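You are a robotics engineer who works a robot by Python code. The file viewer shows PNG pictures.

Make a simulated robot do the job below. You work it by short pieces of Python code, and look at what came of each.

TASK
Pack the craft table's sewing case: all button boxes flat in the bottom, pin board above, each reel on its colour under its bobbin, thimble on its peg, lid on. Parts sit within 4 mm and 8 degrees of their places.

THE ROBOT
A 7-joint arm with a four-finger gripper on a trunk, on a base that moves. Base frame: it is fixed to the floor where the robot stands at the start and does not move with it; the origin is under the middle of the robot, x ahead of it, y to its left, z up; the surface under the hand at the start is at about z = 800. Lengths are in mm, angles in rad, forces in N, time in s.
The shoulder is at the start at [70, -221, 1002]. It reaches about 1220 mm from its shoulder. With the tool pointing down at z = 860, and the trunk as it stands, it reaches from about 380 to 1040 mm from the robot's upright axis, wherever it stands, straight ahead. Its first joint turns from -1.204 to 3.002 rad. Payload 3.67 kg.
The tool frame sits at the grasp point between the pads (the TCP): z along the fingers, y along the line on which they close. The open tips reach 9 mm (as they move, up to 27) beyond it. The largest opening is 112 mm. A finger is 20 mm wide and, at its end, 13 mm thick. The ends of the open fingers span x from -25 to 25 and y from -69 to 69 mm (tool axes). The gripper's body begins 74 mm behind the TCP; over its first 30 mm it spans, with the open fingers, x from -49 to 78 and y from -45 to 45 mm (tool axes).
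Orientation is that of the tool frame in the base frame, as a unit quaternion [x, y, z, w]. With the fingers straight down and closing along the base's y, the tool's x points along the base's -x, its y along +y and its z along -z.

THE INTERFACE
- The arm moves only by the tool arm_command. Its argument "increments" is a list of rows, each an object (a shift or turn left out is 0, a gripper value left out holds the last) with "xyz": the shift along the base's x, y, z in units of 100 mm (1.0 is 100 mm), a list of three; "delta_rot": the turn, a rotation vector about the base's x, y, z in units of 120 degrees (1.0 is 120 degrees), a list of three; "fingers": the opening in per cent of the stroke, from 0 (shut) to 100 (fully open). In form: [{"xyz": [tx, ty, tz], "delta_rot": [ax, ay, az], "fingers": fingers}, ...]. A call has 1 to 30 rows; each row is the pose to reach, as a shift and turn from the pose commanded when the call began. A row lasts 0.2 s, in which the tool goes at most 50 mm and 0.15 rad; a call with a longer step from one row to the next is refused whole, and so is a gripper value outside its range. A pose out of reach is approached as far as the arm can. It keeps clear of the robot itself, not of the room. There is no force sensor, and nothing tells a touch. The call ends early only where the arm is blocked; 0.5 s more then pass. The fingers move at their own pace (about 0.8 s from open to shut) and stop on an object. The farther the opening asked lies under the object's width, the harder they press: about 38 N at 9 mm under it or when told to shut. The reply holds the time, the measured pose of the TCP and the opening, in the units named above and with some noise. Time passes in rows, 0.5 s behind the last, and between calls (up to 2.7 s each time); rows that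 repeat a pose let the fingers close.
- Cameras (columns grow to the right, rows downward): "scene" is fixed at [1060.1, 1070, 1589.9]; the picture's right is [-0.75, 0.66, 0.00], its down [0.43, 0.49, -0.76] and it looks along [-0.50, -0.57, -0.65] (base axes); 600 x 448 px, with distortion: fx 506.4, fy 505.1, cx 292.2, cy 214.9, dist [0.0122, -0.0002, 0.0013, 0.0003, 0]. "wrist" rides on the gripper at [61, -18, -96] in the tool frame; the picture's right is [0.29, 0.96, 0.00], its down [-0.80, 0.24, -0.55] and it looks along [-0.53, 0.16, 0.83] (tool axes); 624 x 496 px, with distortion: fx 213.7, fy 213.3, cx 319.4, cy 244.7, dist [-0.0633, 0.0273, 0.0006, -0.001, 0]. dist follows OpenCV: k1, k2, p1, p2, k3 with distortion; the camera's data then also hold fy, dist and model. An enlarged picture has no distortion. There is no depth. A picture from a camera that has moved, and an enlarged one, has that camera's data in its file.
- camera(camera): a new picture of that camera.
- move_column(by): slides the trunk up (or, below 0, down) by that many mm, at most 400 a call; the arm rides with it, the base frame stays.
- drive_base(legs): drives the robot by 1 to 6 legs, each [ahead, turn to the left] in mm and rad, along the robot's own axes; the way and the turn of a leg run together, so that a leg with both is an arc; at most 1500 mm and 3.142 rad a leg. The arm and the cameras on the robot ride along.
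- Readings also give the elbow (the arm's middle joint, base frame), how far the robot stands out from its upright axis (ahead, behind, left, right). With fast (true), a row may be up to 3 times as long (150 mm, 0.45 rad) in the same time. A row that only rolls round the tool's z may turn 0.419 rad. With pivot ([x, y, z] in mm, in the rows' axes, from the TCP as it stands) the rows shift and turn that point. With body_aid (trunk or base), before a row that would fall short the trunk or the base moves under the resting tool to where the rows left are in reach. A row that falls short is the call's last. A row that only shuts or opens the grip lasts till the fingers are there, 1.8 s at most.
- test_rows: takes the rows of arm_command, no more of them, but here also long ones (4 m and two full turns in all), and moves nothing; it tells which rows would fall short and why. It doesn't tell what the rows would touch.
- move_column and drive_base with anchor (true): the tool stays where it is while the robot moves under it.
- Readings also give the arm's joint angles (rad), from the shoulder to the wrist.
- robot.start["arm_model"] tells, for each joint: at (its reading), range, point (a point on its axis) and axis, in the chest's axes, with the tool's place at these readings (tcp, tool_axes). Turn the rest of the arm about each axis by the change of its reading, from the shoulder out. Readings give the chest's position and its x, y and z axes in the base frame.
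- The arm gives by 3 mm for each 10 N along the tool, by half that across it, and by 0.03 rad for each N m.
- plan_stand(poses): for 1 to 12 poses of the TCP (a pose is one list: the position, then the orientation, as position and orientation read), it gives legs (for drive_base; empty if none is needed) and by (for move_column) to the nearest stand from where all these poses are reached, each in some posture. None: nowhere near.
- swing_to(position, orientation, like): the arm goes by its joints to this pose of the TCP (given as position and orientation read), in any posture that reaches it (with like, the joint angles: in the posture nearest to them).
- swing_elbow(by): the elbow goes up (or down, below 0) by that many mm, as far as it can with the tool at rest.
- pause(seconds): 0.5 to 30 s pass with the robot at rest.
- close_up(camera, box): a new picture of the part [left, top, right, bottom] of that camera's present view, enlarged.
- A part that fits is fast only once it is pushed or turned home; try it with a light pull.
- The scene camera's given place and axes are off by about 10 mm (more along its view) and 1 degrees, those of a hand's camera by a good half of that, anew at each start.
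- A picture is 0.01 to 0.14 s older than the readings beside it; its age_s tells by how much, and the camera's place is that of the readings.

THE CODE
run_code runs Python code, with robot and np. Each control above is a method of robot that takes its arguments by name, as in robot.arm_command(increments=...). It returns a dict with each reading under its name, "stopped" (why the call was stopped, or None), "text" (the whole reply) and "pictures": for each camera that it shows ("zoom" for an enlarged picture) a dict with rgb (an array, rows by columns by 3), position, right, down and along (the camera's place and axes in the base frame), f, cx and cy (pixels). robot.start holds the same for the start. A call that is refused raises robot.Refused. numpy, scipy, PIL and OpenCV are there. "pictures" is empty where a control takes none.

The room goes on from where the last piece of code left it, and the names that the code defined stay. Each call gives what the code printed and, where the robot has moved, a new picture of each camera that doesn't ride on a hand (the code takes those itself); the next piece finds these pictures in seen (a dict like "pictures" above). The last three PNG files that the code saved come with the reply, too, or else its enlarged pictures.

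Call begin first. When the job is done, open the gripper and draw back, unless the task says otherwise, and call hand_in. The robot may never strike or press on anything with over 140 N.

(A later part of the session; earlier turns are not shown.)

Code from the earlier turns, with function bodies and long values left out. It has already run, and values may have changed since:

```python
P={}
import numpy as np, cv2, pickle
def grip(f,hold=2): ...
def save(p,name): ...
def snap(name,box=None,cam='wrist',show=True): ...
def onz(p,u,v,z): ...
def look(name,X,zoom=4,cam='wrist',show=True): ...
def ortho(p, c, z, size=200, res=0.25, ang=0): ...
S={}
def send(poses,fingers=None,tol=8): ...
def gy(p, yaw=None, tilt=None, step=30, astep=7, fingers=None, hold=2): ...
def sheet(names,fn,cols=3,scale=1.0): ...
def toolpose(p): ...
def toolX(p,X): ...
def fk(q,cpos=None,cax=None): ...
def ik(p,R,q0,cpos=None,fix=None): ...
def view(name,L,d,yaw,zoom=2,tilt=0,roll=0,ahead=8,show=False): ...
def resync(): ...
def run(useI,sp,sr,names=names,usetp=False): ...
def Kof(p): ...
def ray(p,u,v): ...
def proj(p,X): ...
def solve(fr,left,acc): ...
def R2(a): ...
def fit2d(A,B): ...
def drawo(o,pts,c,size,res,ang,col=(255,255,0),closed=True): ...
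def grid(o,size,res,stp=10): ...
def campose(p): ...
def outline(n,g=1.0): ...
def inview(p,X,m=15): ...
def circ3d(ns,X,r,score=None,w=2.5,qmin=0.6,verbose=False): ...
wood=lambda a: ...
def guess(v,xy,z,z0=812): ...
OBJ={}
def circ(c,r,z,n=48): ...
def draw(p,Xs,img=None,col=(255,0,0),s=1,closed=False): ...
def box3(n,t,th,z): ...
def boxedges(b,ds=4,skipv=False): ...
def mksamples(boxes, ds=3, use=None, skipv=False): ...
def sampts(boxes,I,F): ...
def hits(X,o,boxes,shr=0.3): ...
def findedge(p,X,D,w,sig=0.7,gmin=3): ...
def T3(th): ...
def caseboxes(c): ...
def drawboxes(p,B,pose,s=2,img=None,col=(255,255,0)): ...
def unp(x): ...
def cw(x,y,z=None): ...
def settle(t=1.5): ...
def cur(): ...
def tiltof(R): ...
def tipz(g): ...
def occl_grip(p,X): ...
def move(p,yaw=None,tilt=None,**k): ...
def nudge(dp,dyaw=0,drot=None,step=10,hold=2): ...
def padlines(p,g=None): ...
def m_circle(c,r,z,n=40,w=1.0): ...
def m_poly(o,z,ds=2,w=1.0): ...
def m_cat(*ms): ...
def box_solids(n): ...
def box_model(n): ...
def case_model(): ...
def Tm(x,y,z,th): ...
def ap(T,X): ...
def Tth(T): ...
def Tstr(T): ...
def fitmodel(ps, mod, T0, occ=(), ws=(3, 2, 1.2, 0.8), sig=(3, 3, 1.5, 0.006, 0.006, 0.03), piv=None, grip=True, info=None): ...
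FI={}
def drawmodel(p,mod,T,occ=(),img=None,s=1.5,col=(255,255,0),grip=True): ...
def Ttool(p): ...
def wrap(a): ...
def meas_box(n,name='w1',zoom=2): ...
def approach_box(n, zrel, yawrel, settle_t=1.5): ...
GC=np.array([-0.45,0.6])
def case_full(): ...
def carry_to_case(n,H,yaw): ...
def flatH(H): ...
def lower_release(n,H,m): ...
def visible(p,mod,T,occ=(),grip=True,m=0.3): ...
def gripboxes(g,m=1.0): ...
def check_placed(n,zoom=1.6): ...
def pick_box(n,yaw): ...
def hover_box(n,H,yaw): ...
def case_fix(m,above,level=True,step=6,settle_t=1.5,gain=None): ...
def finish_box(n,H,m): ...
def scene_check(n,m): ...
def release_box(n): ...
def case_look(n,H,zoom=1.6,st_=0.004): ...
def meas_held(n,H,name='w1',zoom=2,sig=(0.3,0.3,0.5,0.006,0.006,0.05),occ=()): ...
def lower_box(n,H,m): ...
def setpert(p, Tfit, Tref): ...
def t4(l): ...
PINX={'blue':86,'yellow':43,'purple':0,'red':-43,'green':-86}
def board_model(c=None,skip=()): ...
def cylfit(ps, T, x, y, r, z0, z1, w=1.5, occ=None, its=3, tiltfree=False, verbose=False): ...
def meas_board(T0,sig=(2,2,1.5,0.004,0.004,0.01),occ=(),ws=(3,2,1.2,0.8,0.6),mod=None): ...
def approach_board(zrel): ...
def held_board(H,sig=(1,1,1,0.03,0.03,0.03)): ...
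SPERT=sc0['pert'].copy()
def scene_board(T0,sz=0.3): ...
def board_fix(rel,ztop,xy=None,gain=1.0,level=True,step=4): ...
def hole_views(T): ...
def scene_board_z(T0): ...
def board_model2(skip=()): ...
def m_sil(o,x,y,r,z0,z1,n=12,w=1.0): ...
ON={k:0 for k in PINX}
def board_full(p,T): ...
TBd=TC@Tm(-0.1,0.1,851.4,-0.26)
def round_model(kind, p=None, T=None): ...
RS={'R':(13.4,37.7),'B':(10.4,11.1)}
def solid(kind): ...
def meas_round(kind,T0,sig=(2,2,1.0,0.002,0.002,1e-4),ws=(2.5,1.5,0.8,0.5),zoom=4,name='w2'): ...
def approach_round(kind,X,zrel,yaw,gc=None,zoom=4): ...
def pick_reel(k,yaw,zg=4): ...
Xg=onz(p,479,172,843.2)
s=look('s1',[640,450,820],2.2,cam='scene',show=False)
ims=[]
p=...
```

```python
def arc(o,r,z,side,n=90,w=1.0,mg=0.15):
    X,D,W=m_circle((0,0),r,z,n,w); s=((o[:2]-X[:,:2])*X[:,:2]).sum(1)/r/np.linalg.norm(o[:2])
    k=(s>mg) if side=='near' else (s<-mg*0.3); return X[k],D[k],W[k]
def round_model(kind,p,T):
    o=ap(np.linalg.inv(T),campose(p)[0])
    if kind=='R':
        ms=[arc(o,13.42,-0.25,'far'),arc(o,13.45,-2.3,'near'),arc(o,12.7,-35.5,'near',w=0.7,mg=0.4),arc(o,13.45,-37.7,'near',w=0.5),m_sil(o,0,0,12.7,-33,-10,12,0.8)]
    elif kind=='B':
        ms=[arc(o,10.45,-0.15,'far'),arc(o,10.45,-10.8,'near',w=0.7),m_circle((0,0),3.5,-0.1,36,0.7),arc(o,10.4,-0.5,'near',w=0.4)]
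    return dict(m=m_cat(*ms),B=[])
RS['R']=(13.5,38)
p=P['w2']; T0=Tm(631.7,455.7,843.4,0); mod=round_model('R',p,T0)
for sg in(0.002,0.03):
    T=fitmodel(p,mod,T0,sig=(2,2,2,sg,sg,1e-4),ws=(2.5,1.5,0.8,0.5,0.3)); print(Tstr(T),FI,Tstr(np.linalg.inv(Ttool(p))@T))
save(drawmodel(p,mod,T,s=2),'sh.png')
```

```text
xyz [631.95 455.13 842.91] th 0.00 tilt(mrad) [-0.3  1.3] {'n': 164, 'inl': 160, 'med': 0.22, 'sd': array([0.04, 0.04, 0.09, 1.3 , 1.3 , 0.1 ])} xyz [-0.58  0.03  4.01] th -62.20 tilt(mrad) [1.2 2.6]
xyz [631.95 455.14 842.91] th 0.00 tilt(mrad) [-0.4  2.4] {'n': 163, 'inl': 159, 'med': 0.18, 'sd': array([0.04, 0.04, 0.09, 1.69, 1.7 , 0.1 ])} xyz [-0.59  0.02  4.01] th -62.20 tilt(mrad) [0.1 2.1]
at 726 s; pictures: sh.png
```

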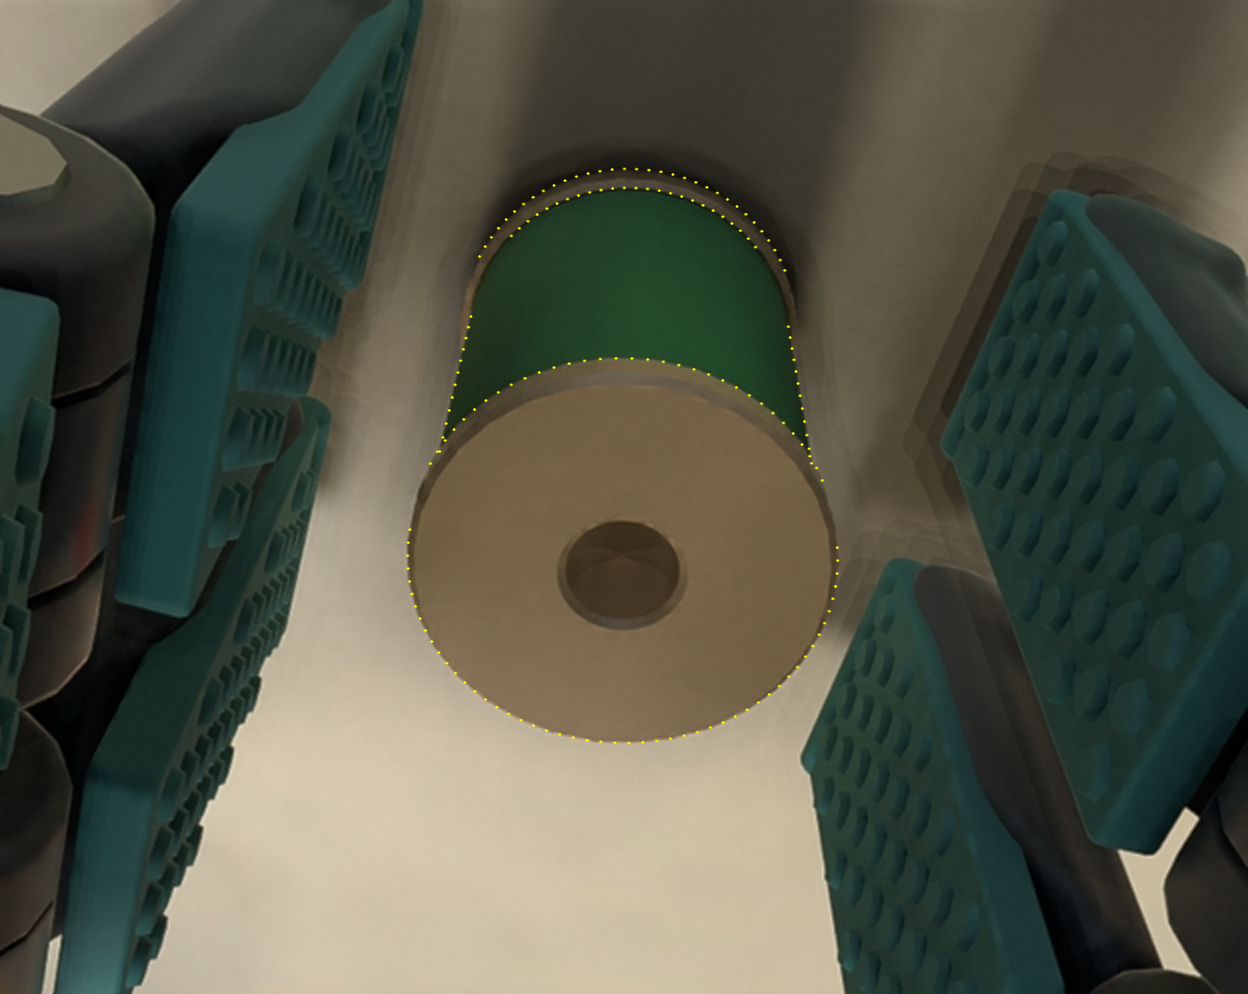

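```python
def held_round(kind,H,sig=(0.7,0.7,0.5,0.02,0.02,1e-4)):
    T0=Ttool(snap('tmp',show=False))@H
    p,T,mod=meas_round(kind,T0,sig=sig,ws=(1.2,0.8,0.5,0.3)); return p,T,mod,np.linalg.inv(Ttool(p))@T
def close_lift(kind,H,steps):
    for f in steps: grip(f,3); print(S['gap'],end=' ')
    settle(0.5); H=H.copy(); H[:2,3]=(H[:2,3]+GC)/2
    p,T,mod,H=held_round(kind,H); print(' gripped',Tstr(H),FI['inl'],FI['n'],FI['med'])
    nudge([0,0,30],step=6); settle(1.0)
    p,T,mod,H=held_round(kind,H); print(' lifted',Tstr(H),FI['inl'],FI['n'],FI['med'],S['gap'])
    s=look('s1',T[:3,3]-[0,0,10],6,cam='scene',show=False)
    sheet([drawmodel(p,mod,T),cv2.resize(s['rgb'],None,fx=1.5,fy=1.5)],'sh2.png',2,0.7); return H
H=close_lift('R',np.linalg.inv(Ttool(p))@T,(26,21,14))
```

```text
29.7 24.8 24.8  gripped xyz [-0.45  0.77  4.25] th -62.20 tilt(mrad) [-2.1  2.1] 88 89 0.21
 lifted xyz [-0.44  0.76  4.23] th -62.20 tilt(mrad) [-2.8  0.2] 83 84 0.18 24.8
at 732 s; pictures: scene, sh2.png
```

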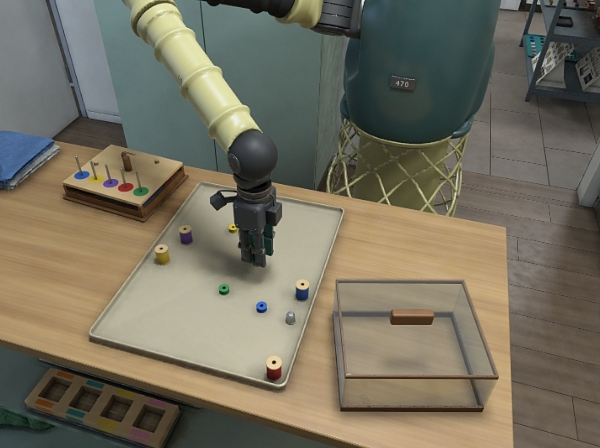

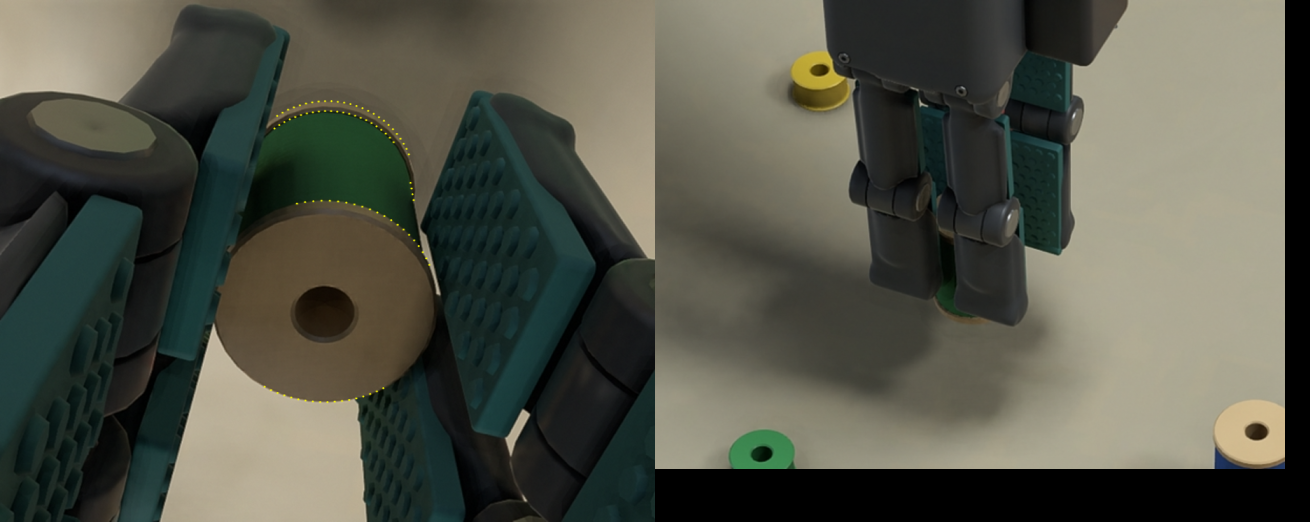

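```python
TGT={k:np.array([x*1.001,52.05]) for k,x in PINX.items()}; TGT['T']=np.array([40.05,-55.15])
def pin_look(k,kind,H,refit=True):
    f0=snap('wf',show=False); Tr=Ttool(f0)@H
    if refit:
        p2,Tr,modr,H2=held_round(kind,H,sig=(0.15,0.15,0.2,0.004,0.004,1e-4)); nr=FI['inl']
    else: H2=H; nr=0
    p=look('w1',toolX(f0,[25,0,60]),1.7,show=False); mod=board_full(p,TBd); occ=[(solid(kind),Tr,1.5)]
    T=fitmodel([p,f0],mod,TBd,occ=occ,sig=(2,2,1.0,0.003,0.003,0.006),piv=ap(TBd,[*TGT[k],30]),ws=(3,2,1.2,0.8,0.6))
    rel=np.linalg.inv(T)@Tr; h=RS[kind][1]; bot=ap(rel,[0,0,-h]); top=rel[:3,3]
    e=np.r_[bot[:2]-TGT[k],bot[2]]
    print(' bottom err %s h %.2f top err %s | part n%d H %s board n%d/%d med %.2f off %s tilt %s'%(e[:2].round(2),e[2],(top[:2]-TGT[k]).round(2),nr,H2[:3,3].round(2),FI['inl'],FI['n'],FI['med'],(ap(T,[*TGT[k],50])-ap(TBd,[*TGT[k],50])).round(2),(rel[:2,2]*1000).round(1)))
    return dict(p=p,T=T,Tr=Tr,e=e,top=top,rel=rel,img=drawmodel(p,mod,T,occ=occ),H=H2,kind=kind,k=k)
def pin_fix(m,h,gain=None,level=False,step=5,settle_t=1.5):
    e=m['e']; gain=(0.6 if np.linalg.norm(e[:2])<0.8 else 0.85) if gain is None else gain
    dp=m['T'][:3,:3]@np.array([-e[0]*gain,-e[1]*gain,h-e[2]]); dr=np.zeros(3)
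    if level:
        dr=np.cross(m['Tr'][:3,2],m['T'][:3,2]); dr*=0.6 if np.linalg.norm(dr)>0.007 else 0
        dp-=np.cross(dr,ap(m['Tr'],[0,0,-RS[m['kind']][1]])-toolpose(m['p'])[0])
    nudge(dp,drot=dr,step=step); settle(settle_t)
def hover_pin(k,kind,H,yaw,h=59):
    hh=RS[kind][1]+H[2,3]; X=ap(TBd,[*TGT[k],0]); zt=max(851.4+82+hh,975)
    gy([*S['cp'][:2],zt],step=20); gy([*X[:2],zt],yaw); gy([*X[:2],851.4+h+12+hh],yaw,step=10); settle(2)
    m=pin_look(k,kind,H); pin_fix(m,h+3,level=True); m=pin_look(k,kind,H)
    for i in range(4):
        pin_fix(m,h); m=pin_look(k,kind,H)
        if np.linalg.norm(m['e'][:2])<0.45: break
    s=look('s1',X+[0,0,50],6,cam='scene',show=False); s['pert']=SPERT
    Tr=TBd@m['rel']; r,hh=RS[kind]
    sheet([m['img'],draw(s,[ap(Tr,circ((0,0),r,-hh)),ap(TBd,circ(TGT[k],2.5,55 if k!='T' else 10))],s=1.5)],'sh.png',2); return m
m=hover_pin('green','R',H,117.76)
```

```text
bottom err [0.34 0.64] h 70.18 top err [0.4  0.69] | part n84 H [-0.43  0.77  4.25] board n735/739 med 0.14 off [-0.2   0.51 -0.13] tilt [1.7 1.2]
 bottom err [ 0.14 -0.28] h 61.38 top err [ 0.19 -0.25] | part n84 H [-0.44  0.77  4.27] board n707/712 med 0.14 off [ 0.53 -0.08  0.08] tilt [1.3 0.9]
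 bottom err [ 0.69 -0.18] h 58.82 top err [ 0.71 -0.13] | part n82 H [-0.44  0.78  4.28] board n705/708 med 0.15 off [-0.12 -0.87 -1.99] tilt [0.5 1.3]
 bottom err [ 0.55 -0.3 ] h 59.21 top err [ 0.58 -0.27] | part n84 H [-0.44  0.77  4.27] board n705/708 med 0.15 off [-0.14 -0.84 -1.97] tilt [1.  0.9]
 bottom err [-0.45 -0.12] h 59.28 top err [-0.37 -0.08] | part n84 H [-0.44  0.77  4.27] board n702/706 med 0.15 off [-0.3   1.32 -0.42] tilt [2.2 1.1]
 bottom err [0.26 0.12] h 58.52 top err [0.31 0.17] | part n84 H [-0.44  0.78  4.28] board n703/706 med 0.14 off [-0.15 -0.84 -1.06] tilt [1.4 1.4]
at 751 s; pictures: scene, sh.png
```

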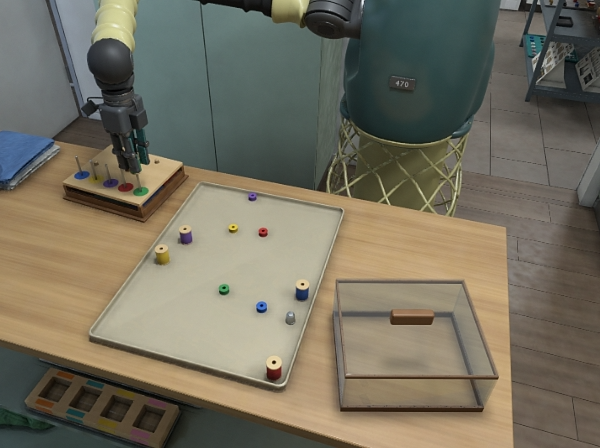

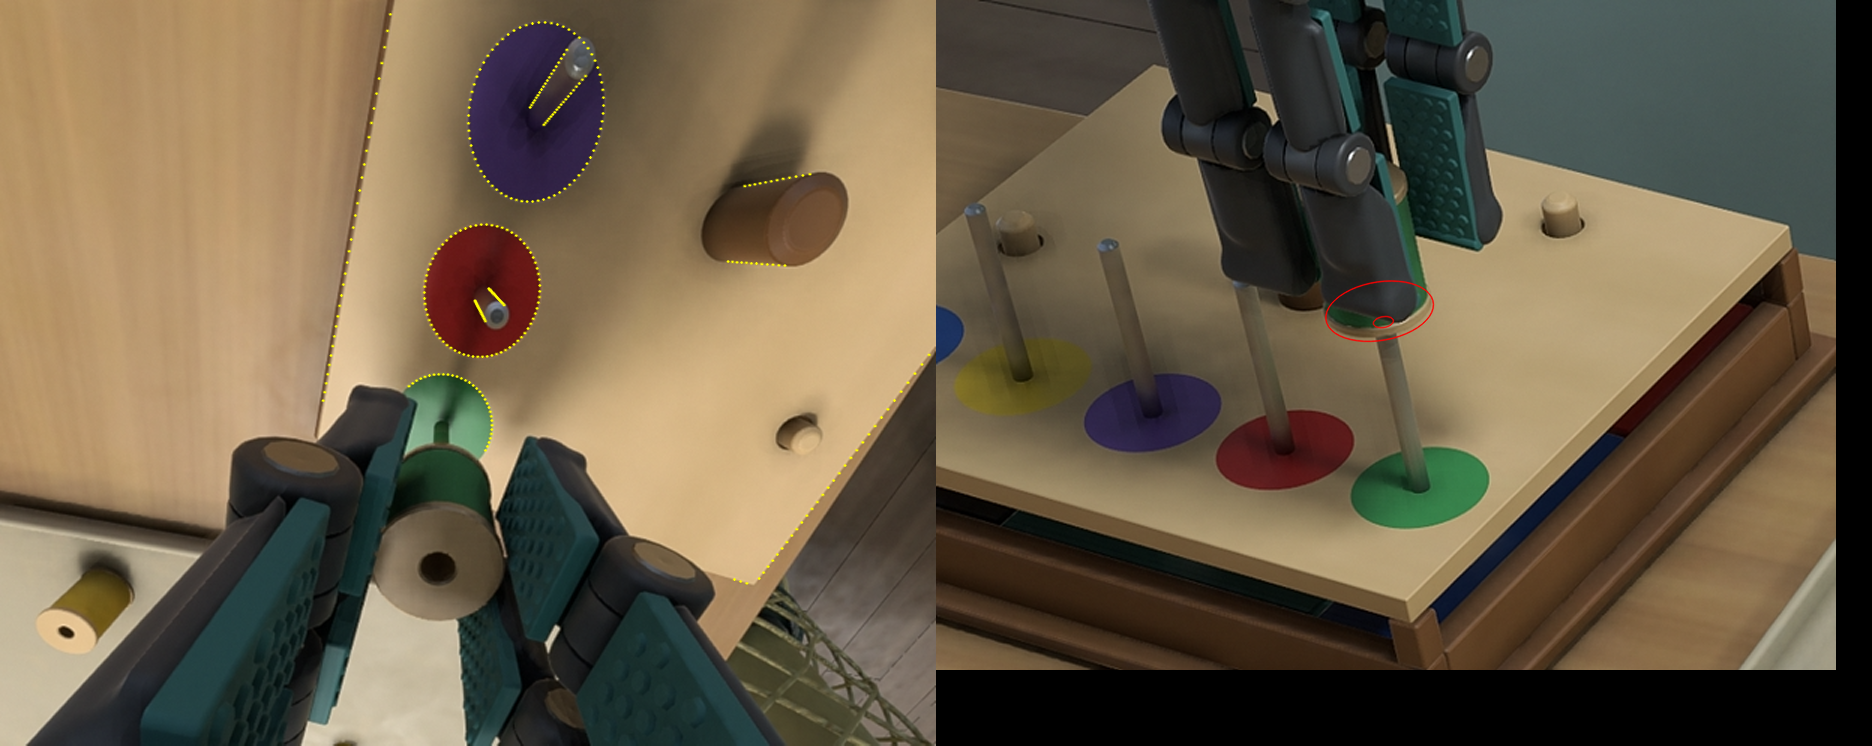

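```python
def slide_down(m,H,hs):
    k,kind=m['k'],m['kind']
    for h in hs:
        pin_fix(m,h,gain=0.5,step=4); m=pin_look(k,kind,H)
        assert abs(m['e'][2]-h)<1.7 and abs(m['H'][2,3]-H[2,3])<0.8 and np.linalg.norm(m['e'][:2])<1.8,'blocked?'
    return m
def let_go(m,openf,newh):
    k=m['k']; grip(openf,4); settle(0.5); nudge([0,0,25],step=6); nudge([0,0,40],step=12); settle(1.2); ON[k]=newh
    s=look('s1',ap(TBd,[*TGT[k],25]),6,cam='scene',show=False); s['pert']=SPERT
    p=look('w1',ap(TBd,[*TGT[k],newh]),3,show=False)
    sheet([p['rgb'],s['rgb']],'sh.png',2)
m=slide_down(m,H,(52,42,26,10,1.0)); let_go(m,31,38)
```

```text
bottom err [-0.26 -0.05] h 51.95 top err [-0.21 -0.01] | part n85 H [-0.44  0.77  4.27] board n685/687 med 0.15 off [-0.4  -0.59  0.15] tilt [1.5 1.1]
 bottom err [-0.11 -0.42] h 41.91 top err [-0.05 -0.39] | part n81 H [-0.44  0.78  4.3 ] board n661/663 med 0.17 off [ 0.37 -0.09  1.07] tilt [1.6 1. ]
 bottom err [-0.07 -0.12] h 26.75 top err [-0.   -0.08] | part n85 H [-0.4   0.73  4.14] board n612/614 med 0.17 off [-0.94 -0.62 -0.34] tilt [1.8 1.1]
 bottom err [ 0.38 -0.14] h 9.64 top err [ 0.47 -0.11] | part n91 H [-0.39  0.75  4.14] board n540/561 med 0.19 off [-0.61  0.95 -0.29] tilt [2.3 0.6]
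 bottom err [0.24 0.12] h 0.84 top err [0.29 0.11] | part n84 H [-0.44  0.78  4.31] board n500/525 med 0.20 off [0.17 0.45 0.53] tilt [ 1.2 -0. ]
at 770 s; pictures: scene, sh.png
```

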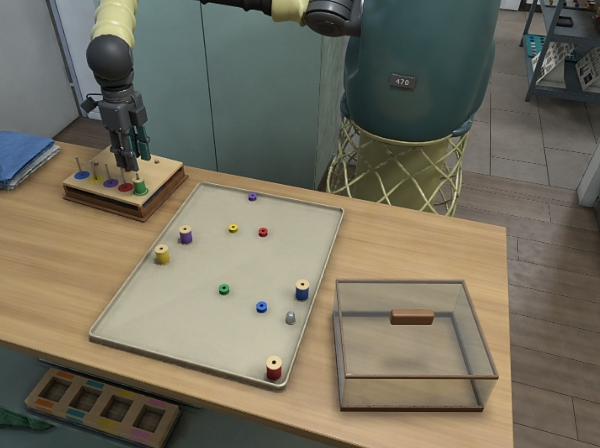

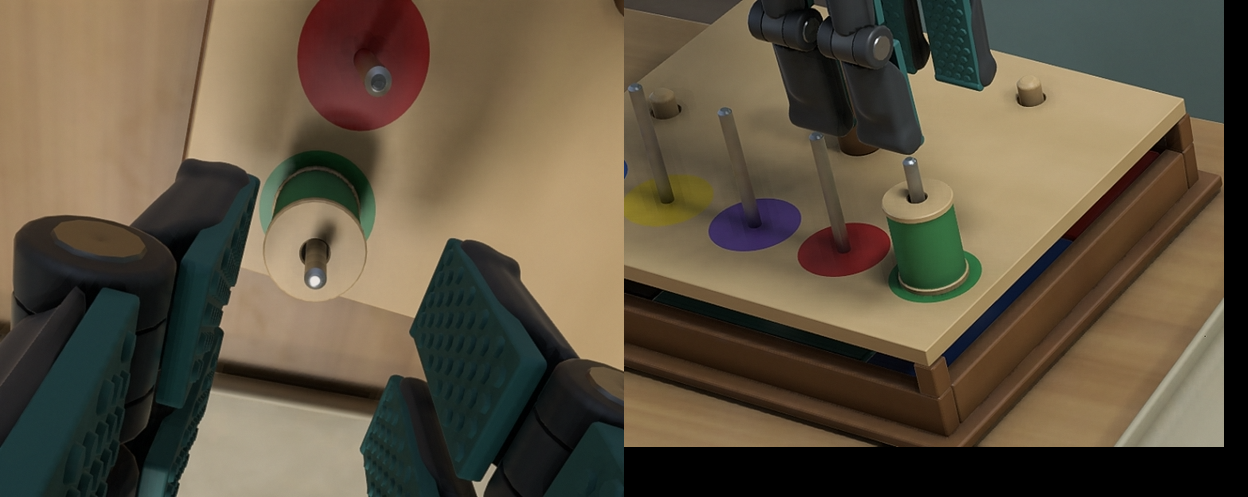

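```python
def pick_reel(k,yaw,zg=4):
    X=OBJ['R_'+k].copy(); X[2]=843.2
    gy([*S['cp'][:2],max(S['cp'][2],975)],fingers=38,step=20); gy([*X[:2],975],yaw); gy([*X[:2],900],yaw,step=15); settle(2)
    X=approach_round('R',X,35,yaw); X=approach_round('R',X,zg,yaw)
    p,T,mod=meas_round('R',Tm(*X,0)); H=np.linalg.inv(Ttool(p))@T; print(' open',H[:3,3].round(2),FI['inl'])
    if np.abs(H[:2,3]-GC).max()>0.9:
        X=approach_round('R',X,zg,yaw); p,T,mod=meas_round('R',Tm(*X,0)); H=np.linalg.inv(Ttool(p))@T; print(' open',H[:3,3].round(2),FI['inl'])
    assert np.abs(H[:2,3]-GC).max()<1.5
    return close_lift('R',H,(26,21,14))
H=pick_reel('red',117.76); m=hover_pin('red','R',H,117.76)
```

```text
in tool [ 0.39  1.23 54.44] world [758.25 665.35 843.58] 134 163 dp [  0.03  -1.09 -19.44]
 in tool [-0.86  0.21 35.14] world [758.23 665.27 843.84] 130 155 dp [  0.31   0.52 -31.14]
 open [-0.4   0.35  4.21] 155
28.4 24.5 24.4  gripped xyz [-0.68  0.69  4.49] th -62.31 tilt(mrad) [-8.5  0.2] 87 87 0.23
 lifted xyz [-0.36  0.55  3.84] th -62.32 tilt(mrad) [-26.3   1.7] 63 65 0.15 24.4
 bottom err [ 0.7  -0.28] h 69.22 top err [ 0.38 -0.4 ] | part n62 H [-0.46  0.58  4.1 ] board n735/739 med 0.12 off [-0.37  0.04 -0.05] tilt [-8.6 -3.2]
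 bottom err [ 1.11 -0.42] h 62.78 top err [ 0.29 -0.52] | part n42 H [-0.29  0.55  3.83] board n714/716 med 0.13 off [0.23 0.51 0.31] tilt [-21.7  -2.5]
 bottom err [-0.34  0.16] h 58.06 top err [-0.66  0.02] | part n63 H [-0.44  0.58  4.07] board n707/709 med 0.13 off [ 0.01 -0.47  0.43] tilt [-8.5 -3.7]
at 806 s; pictures: scene, sh2.png, sh.png
```

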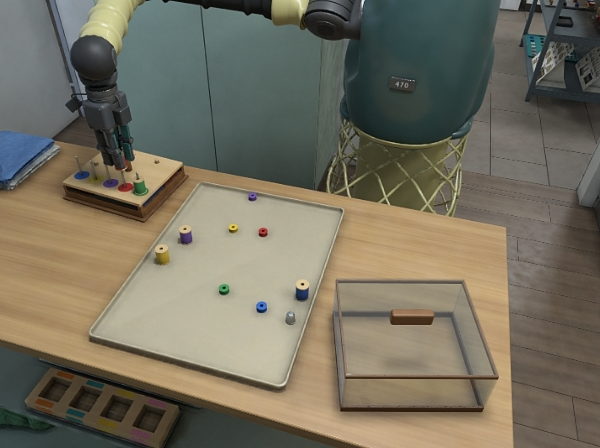

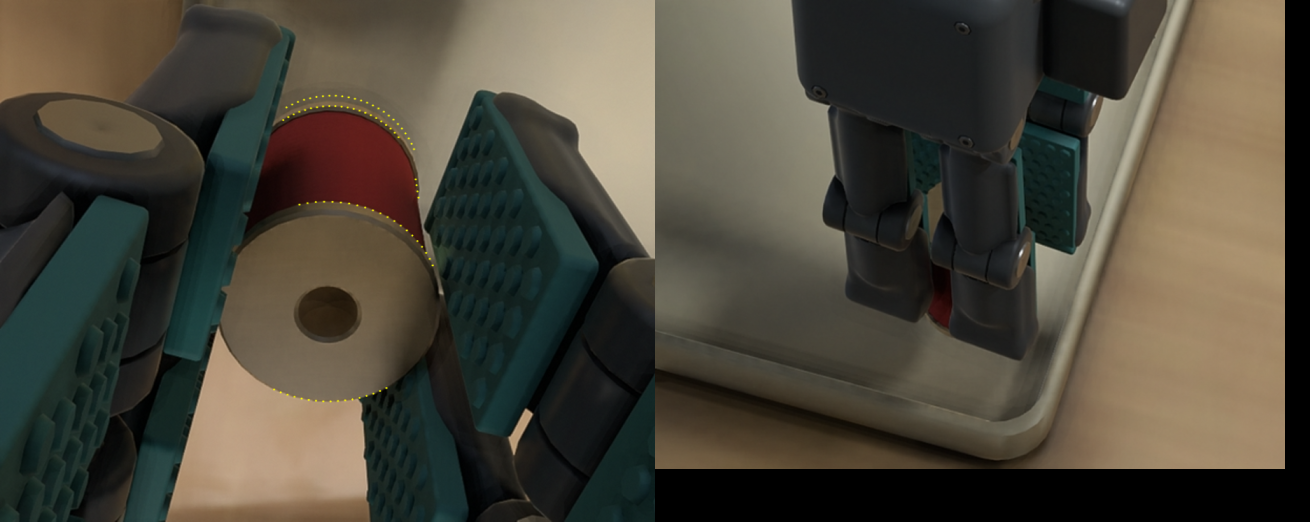

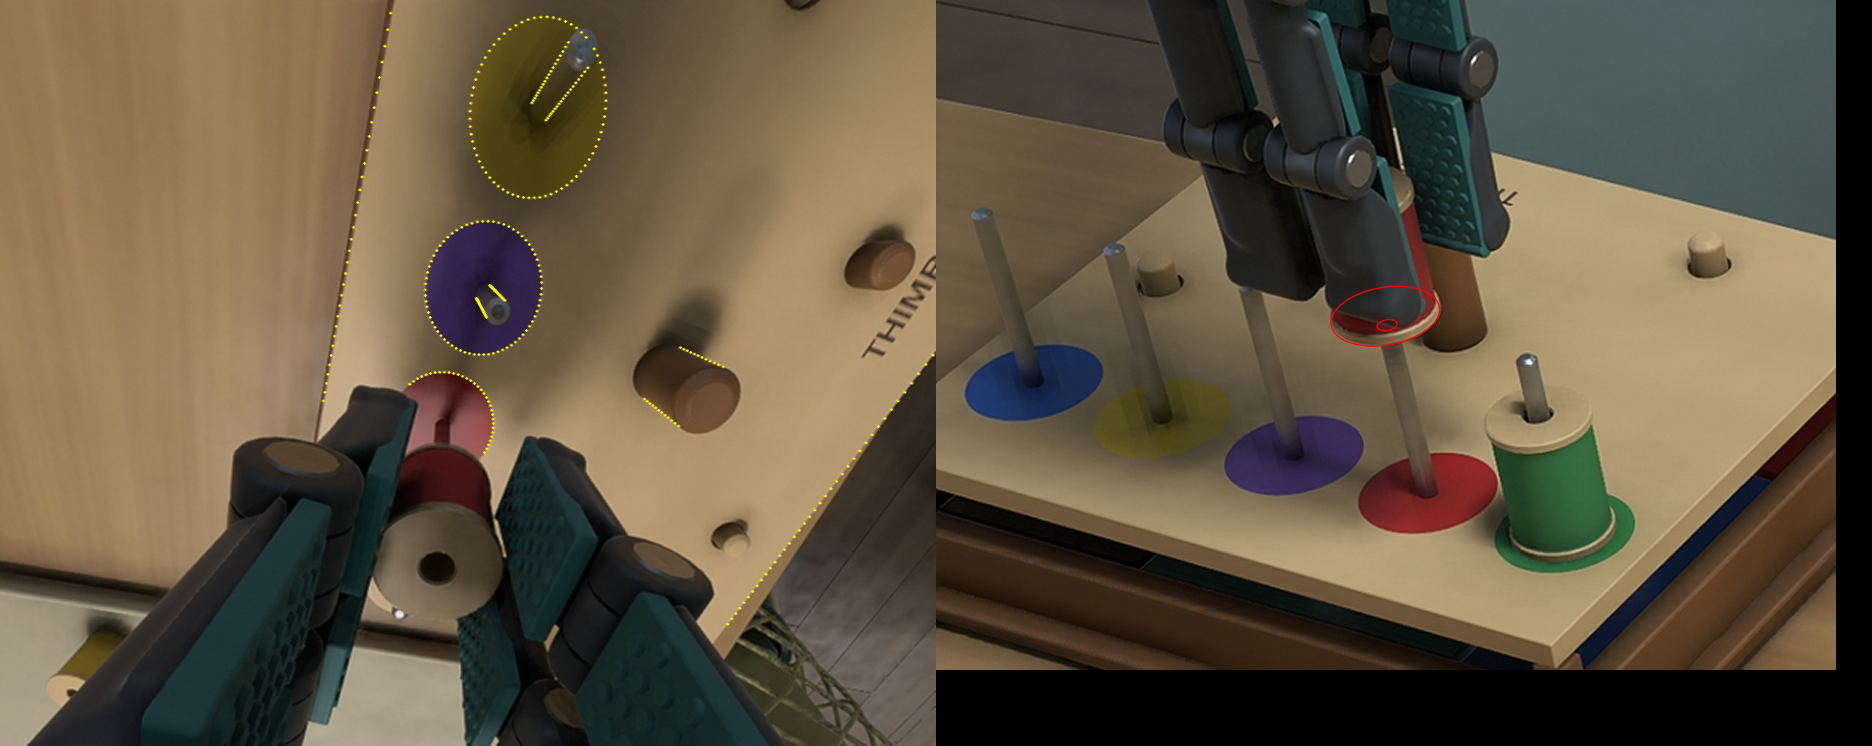

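```python
def round_model(kind,p,T):
    o=ap(np.linalg.inv(T),campose(p)[0])
    if kind=='R':
        ms=[arc(o,13.42,-0.25,'far'),arc(o,13.45,-2.3,'near'),arc(o,12.7,-35.4,'near',w=1.0,mg=0.4),m_sil(o,0,0,12.7,-33,-10,12,0.8)]
    elif kind=='B':
        ms=[arc(o,10.45,-0.15,'far'),arc(o,10.45,-10.8,'near',w=0.7),m_circle((0,0),3.5,-0.1,36,0.7),arc(o,10.4,-0.5,'near',w=0.4)]
    return dict(m=m_cat(*ms),B=[])
H=flatH(H); H[:3,3]=[-0.5,0.65,4.3]
p,T,mod,H2=held_round('R',H); print(Tstr(H2),FI); H=H2
m=pin_look('red','R',H)
if np.linalg.norm(m['e'][:2])>0.5: pin_fix(m,58.5); m=pin_look('red','R',H)
m=slide_down(m,H,(52,42,26,10,0.8)); let_go(m,31,38)
```

```text
xyz [-0.54  0.63  4.35] th -62.31 tilt(mrad) [-10.   -6.5] {'n': 58, 'inl': 51, 'med': 0.26, 'sd': array([0.11, 0.06, 0.19, 3.19, 3.89, 0.1 ])}
 bottom err [-0.48 -0.08] h 57.78 top err [-0.75 -0.02] | part n52 H [-0.54  0.62  4.33] board n706/708 med 0.13 off [ 0.01 -0.46  0.44] tilt [-7.2  1.5]
 bottom err [ 0.21 -0.12] h 52.46 top err [-0.11  0.04] | part n49 H [-0.55  0.66  4.39] board n687/693 med 0.13 off [-0.47  0.39  0.65] tilt [-8.3  4.1]
 bottom err [-0.69  0.04] h 41.88 top err [-0.69  0.25] | part n57 H [-0.55  0.63  4.39] board n660/662 med 0.15 off [0.17 0.6  0.5 ] tilt [-0.   5.6]
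 bottom err [ 0.12 -0.43] h 25.77 top err [-0.04 -0.07] | part n44 H [-0.51  0.67  4.32] board n606/616 med 0.16 off [ 0.2   0.08 -0.47] tilt [-4.2  9.6]
 bottom err [0.5  0.28] h 10.03 top err [0.46 0.55] | part n41 H [-0.49  0.63  4.26] board n553/562 med 0.15 off [-0.29 -0.6   0.62] tilt [-1.2  7.1]
 bottom err [-0.21 -0.02] h 1.39 top err [-0.17  0.19] | part n56 H [-0.51  0.63  4.29] board n517/531 med 0.17 off [ 0.73 -0.08 -0.48] tilt [1.  5.6]
at 825 s; pictures: scene, sh.png
```

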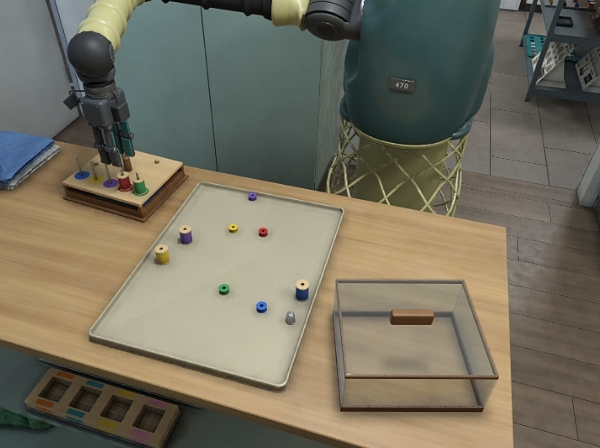

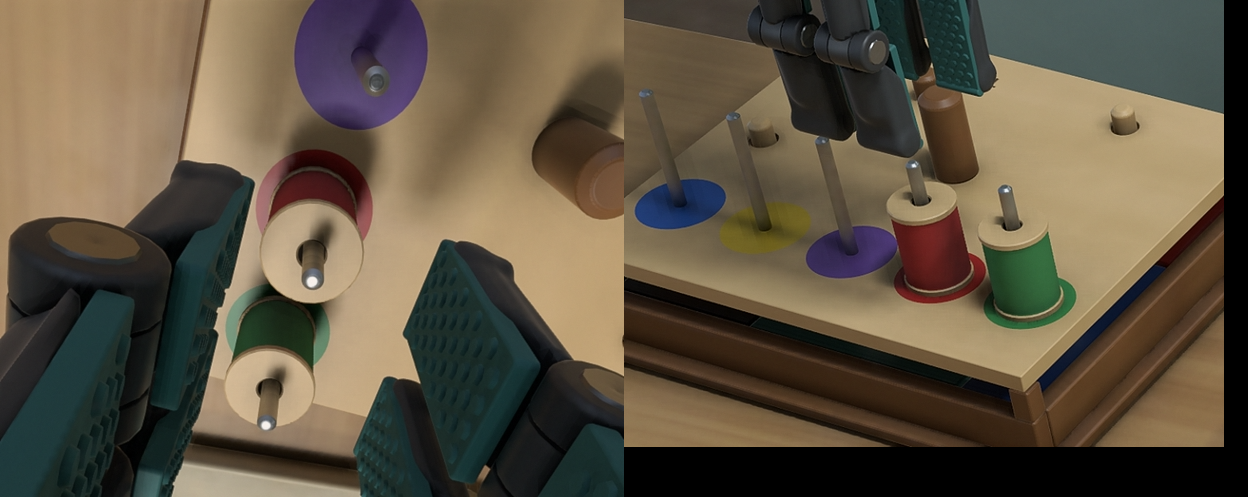

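```python
H=pick_reel('purple',117.76); m=hover_pin('purple','R',H,117.76)
assert np.linalg.norm(m['e'][:2])<0.7 and np.abs(m['rel'][:2,2]).max()<0.015
m=slide_down(m,H,(52,42,26,10,0.8)); let_go(m,31,38)
```

```text
in tool [-0.24  0.19 54.23] world [695.74 275.76 843.56] 123 128 dp [  0.49   0.12 -19.23]
 in tool [-0.57  0.61 35.41] world [695.58 275.88 842.88] 124 132 dp [ -0.07   0.23 -31.41]
 open [0.05 1.05 3.64] 120
29.4 24.6 24.6  gripped xyz [-0.27  0.69  3.96] th -62.30 tilt(mrad) [ 0.  -2.9] 60 64 0.16
 lifted xyz [0.03 0.56 3.33] th -62.30 tilt(mrad) [-16.5  -2.5] 58 64 0.18 24.6
 bottom err [1.23 0.05] h 70.93 top err [0.56 0.07] | part n36 H [0.12 0.55 3.17] board n785/792 med 0.14 off [-0.15  0.66  0.43] tilt [-17.6   0.5]
 bottom err [ 0.19 -0.43] h 62.31 top err [-0.3  -0.27] | part n34 H [0.16 0.56 3.11] board n757/765 med 0.14 off [ 0.39  0.82 -1.74] tilt [-12.7   4.2]
 bottom err [-0.17 -0.69] h 59.07 top err [-0.62 -0.54] | part n33 H [0.15 0.55 3.12] board n750/752 med 0.14 off [-0.13  1.17 -0.01] tilt [-11.8   3.9]
 bottom err [-0.13 -0.69] h 59.10 top err [-0.6  -0.54] | part n34 H [0.16 0.55 3.1 ] board n749/751 med 0.14 off [-0.13  1.27 -0.02] tilt [-12.6   4. ]
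 bottom err [0.48 0.51] h 58.38 top err [-0.07  0.61] | part n32 H [0.18 0.54 3.07] board n748/754 med 0.13 off [ 0.84 -0.05 -0.32] tilt [-14.7   2.8]
 bottom err [0.15 0.19] h 58.81 top err [-0.38  0.33] | part n34 H [0.16 0.57 3.12] board n750/752 med 0.13 off [ 0.89 -0.09 -0.3 ] tilt [-14.    3.6]
 bottom err [0.52 0.02] h 55.28 top err [-0.22  0.12] | part n33 H [0.17 0.55 3.07] board n733/740 med 0.13 off [-1.06  1.2  -0.39] tilt [-19.4   2.5]
Traceback (most recent call last):
  File "code78", line 4, in <module>
    m=slide_down(m,H,(52,42,26,10,0.8)); let_go(m,31,38)
  File "code75", line 6, in slide_down
    assert abs(m['e'][2]-h)<1.7 and abs(m['H'][2,3]-H[2,3])<0.8 and np.linalg.norm(m['e'][:2])<1.8,'blocked?'
           ^^^^^^^^^^^^^^^^^^^^^^^^^^^^^^^^^^^^^^^^^^^^^^^^^^^^^^^^^^^^^^^^^^^^^^^^^^^^^^^^^^^^^^^
AssertionError: blocked?
at 866 s; pictures: scene, sh2.png, sh.png
```

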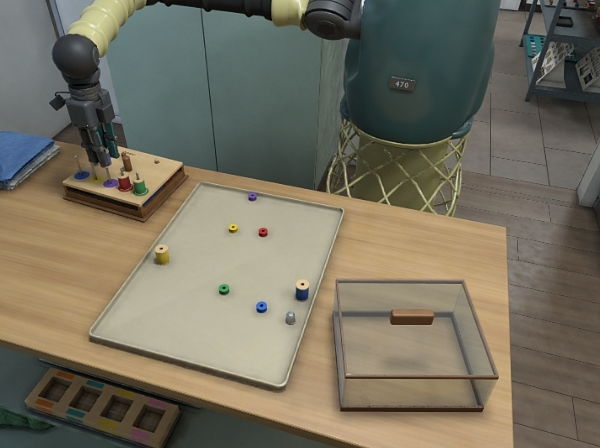

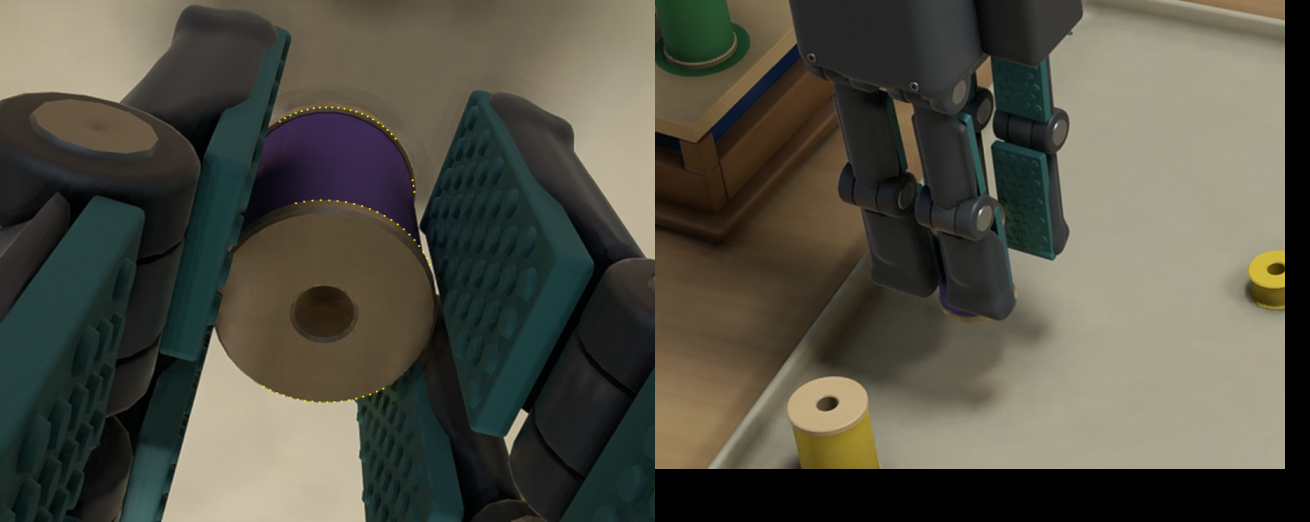

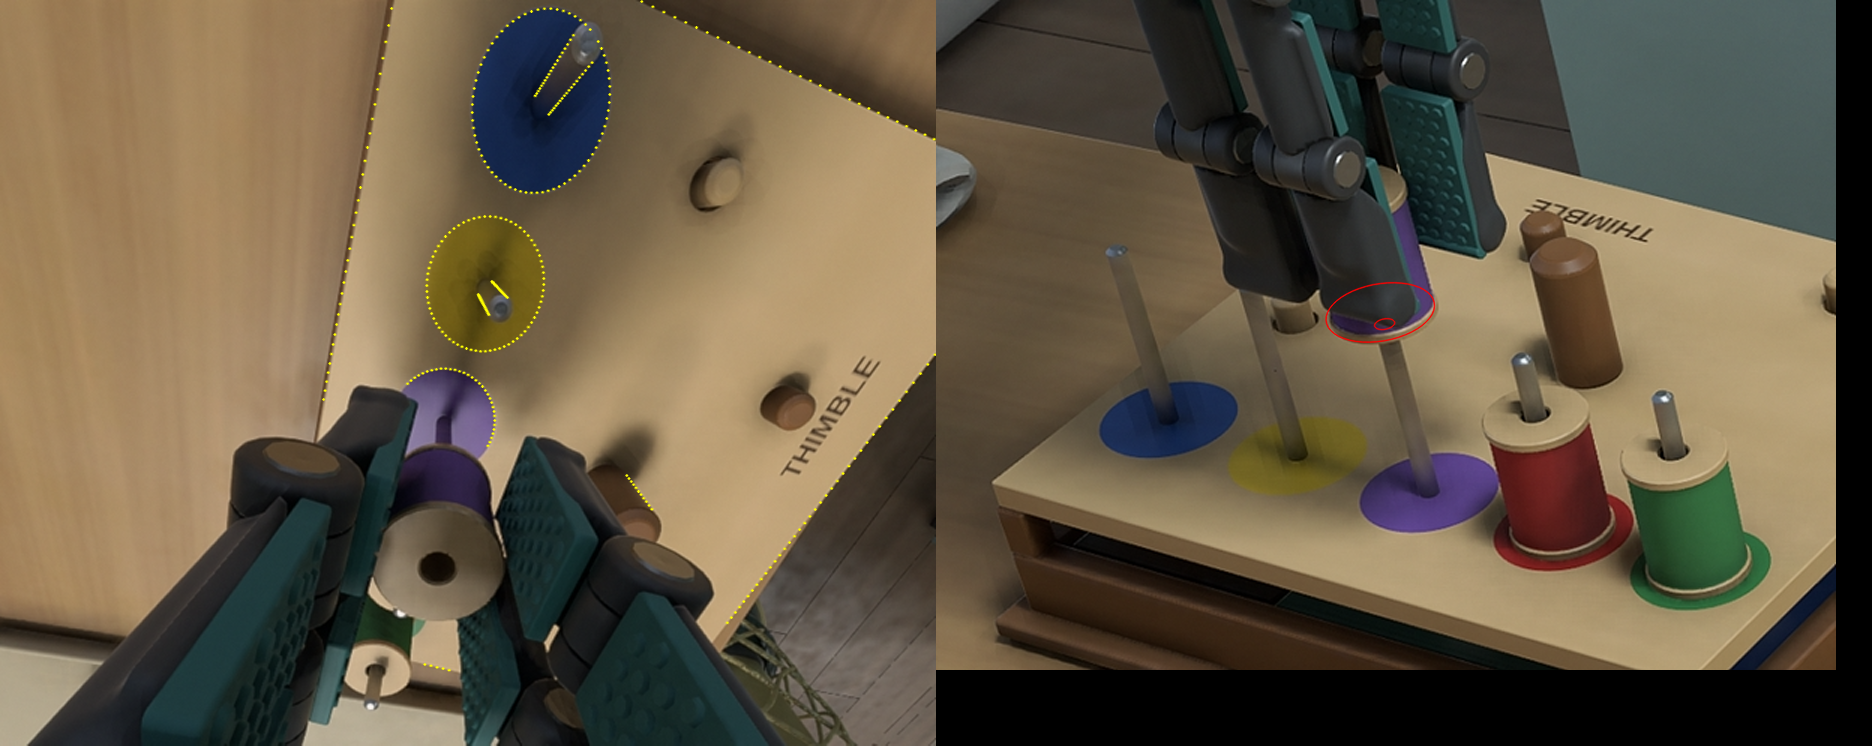

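```python
nudge([0,0,7],step=4); settle(1.5)
def held_round(kind,H,sig=(0.7,0.7,0.5,0.02,0.02,1e-4),ws=(0.35,0.25,0.2)):
    T0=Ttool(snap('tmp',show=False))@H
    p,T,mod=meas_round(kind,T0,sig=sig,ws=ws); return p,T,mod,np.linalg.inv(Ttool(p))@T
def close_lift(kind,H,steps):
    for f in steps: grip(f,3); print(S['gap'],end=' ')
    settle(0.5); H=flatH(H); H[:2,3]=[-0.42,0.68]; H[2,3]+=0.25
    p,T,mod,H=held_round(kind,H,sig=(0.3,0.3,0.4,0.003,0.003,1e-4),ws=(0.8,0.5,0.3,0.2)); print(' gripped',Tstr(H),FI['inl'],FI['n'],FI['med'])
    nudge([0,0,30],step=6); settle(1.0)
    p,T,mod,H2=held_round(kind,H); print(' lifted',Tstr(H2),FI['inl'],FI['n'],FI['med'],S['gap'])
    s=look('s1',T[:3,3]-[0,0,10],6,cam='scene',show=False)
    sheet([drawmodel(p,mod,T),cv2.resize(s['rgb'],None,fx=1.5,fy=1.5)],'sh2.png',2,0.7); return H
H=flatH(H); H[:3,3]=[-0.3,0.69,4.0]
p,T,mod,H2=held_round('R',H); print(Tstr(H2),FI); save(drawmodel(p,mod,T),'sh2.png')
m=pin_look('purple','R',H)
for i in range(4):
    pin_fix(m,58.5,level=(i==0)); m=pin_look('purple','R',H)
    if np.linalg.norm(m['e'][:2])<0.45: break
```

```text
xyz [-0.21  0.64  3.77] th -62.30 tilt(mrad) [ 0.7 -0.1] {'n': 60, 'inl': 55, 'med': 0.13, 'sd': array([0.1 , 0.06, 0.14, 2.57, 3.63, 0.1 ])}
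 bottom err [-1.17 -0.36] h 58.19 top err [-0.7  -0.35] | part n54 H [-0.26  0.67  3.87] board n750/755 med 0.14 off [-0.04  1.02  0.59] tilt [12.3  0.2]
 bottom err [-0.18 -0.05] h 58.38 top err [-0.01 -0.16] | part n54 H [-0.26  0.67  3.87] board n745/753 med 0.14 off [ 0.32  0.06 -0.29] tilt [ 4.4 -2.8]
at 871 s; pictures: scene, sh2.png
```

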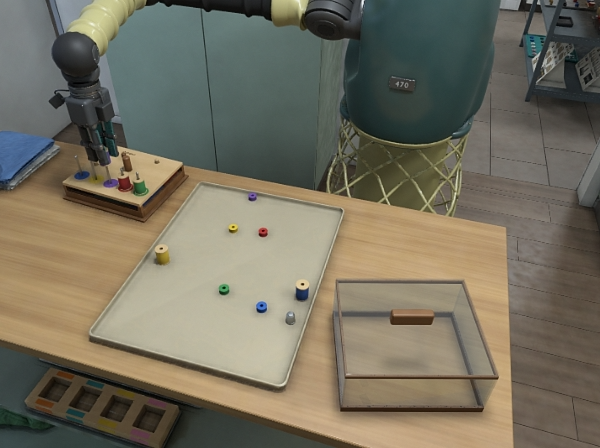

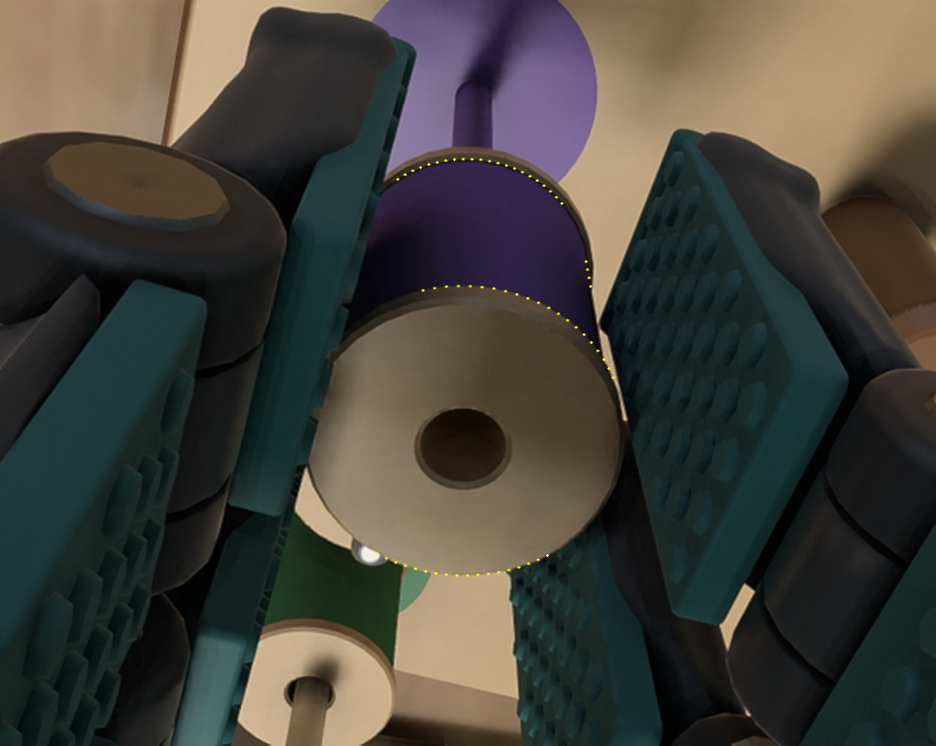

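```python
m=slide_down(m,H,(52,42,26,10,0.8)); let_go(m,31,38)
```

```text
bottom err [0.47 0.03] h 52.06 top err [ 0.64 -0.09] | part n54 H [-0.28  0.68  3.92] board n718/724 med 0.15 off [ 0.95 -0.38 -1.16] tilt [ 4.4 -3.2]
 bottom err [-0.45  0.4 ] h 42.39 top err [-0.31  0.29] | part n56 H [-0.27  0.68  3.9 ] board n691/697 med 0.14 off [ 0.93 -0.53 -0.45] tilt [ 3.5 -2.7]
 bottom err [-0.37  0.11] h 25.61 top err [-0.22  0.  ] | part n54 H [-0.28  0.69  3.92] board n620/628 med 0.15 off [ 1.5   1.27 -1.34] tilt [ 3.8 -2.7]
 bottom err [0.08 0.02] h 9.34 top err [ 0.2  -0.03] | part n61 H [-0.25  0.68  3.83] board n531/542 med 0.14 off [-0.86  0.24 -0.88] tilt [ 3.2 -1.2]
 bottom err [ 0.37 -0.2 ] h 1.58 top err [ 0.52 -0.27] | part n59 H [-0.26  0.68  3.86] board n501/513 med 0.16 off [0.19 0.08 0.12] tilt [ 4.  -1.9]
at 890 s; pictures: scene, sh.png
```

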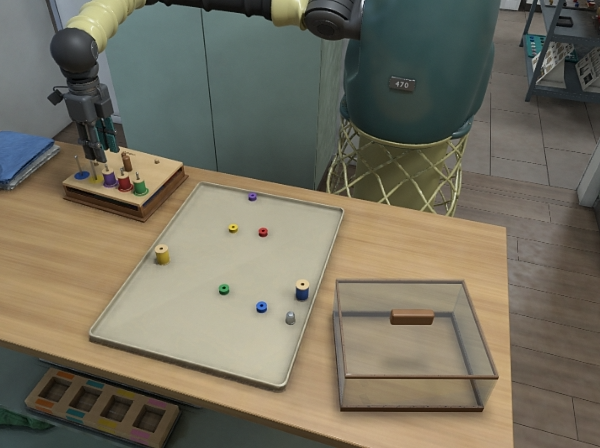

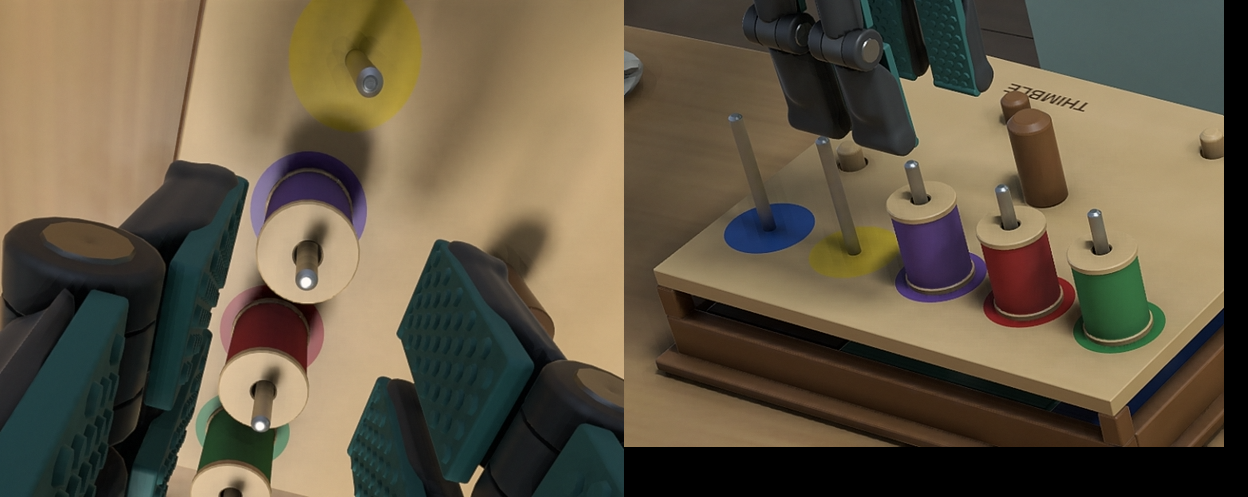

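```python
H=pick_reel('yellow',117.76); m=hover_pin('yellow','R',H,117.76)
```

```text
in tool [ 0.36  0.97 55.23] world [767.46 297.58 844.19] 119 128 dp [ -0.02  -0.59 -20.23]
 in tool [ 0.18  1.14 34.38] world [767.24 296.79 843.64] 121 131 dp [ -0.01  -0.87 -30.38]
 open [-0.99  0.05  4.05] 120
29.4 24.5 24.5  gripped xyz [-0.36  0.73  4.  ] th -62.38 tilt(mrad) [-1.6  0.2] 60 62 0.13
 lifted xyz [-0.47  0.78  4.2 ] th -62.38 tilt(mrad) [ 5.4 -0.4] 63 63 0.12 24.5
 bottom err [-0.11 -1.42] h 70.50 top err [ 0.08 -1.39] | part n63 H [-0.41  0.74  4.06] board n546/546 med 0.11 off [-0.27  1.58 -0.98] tilt [5.  0.8]
 bottom err [0.99 0.42] h 61.51 top err [1.15 0.47] | part n63 H [-0.41  0.74  4.05] board n542/543 med 0.11 off [ 0.75  0.3  -0.37] tilt [4.4 1.3]
 bottom err [ 0.05 -0.04] h 58.85 top err [0.21 0.  ] | part n62 H [-0.41  0.74  4.05] board n543/544 med 0.11 off [ 0.92 -0.17 -0.43] tilt [4.2 1.1]
at 923 s; pictures: scene, sh2.png, sh.png
```

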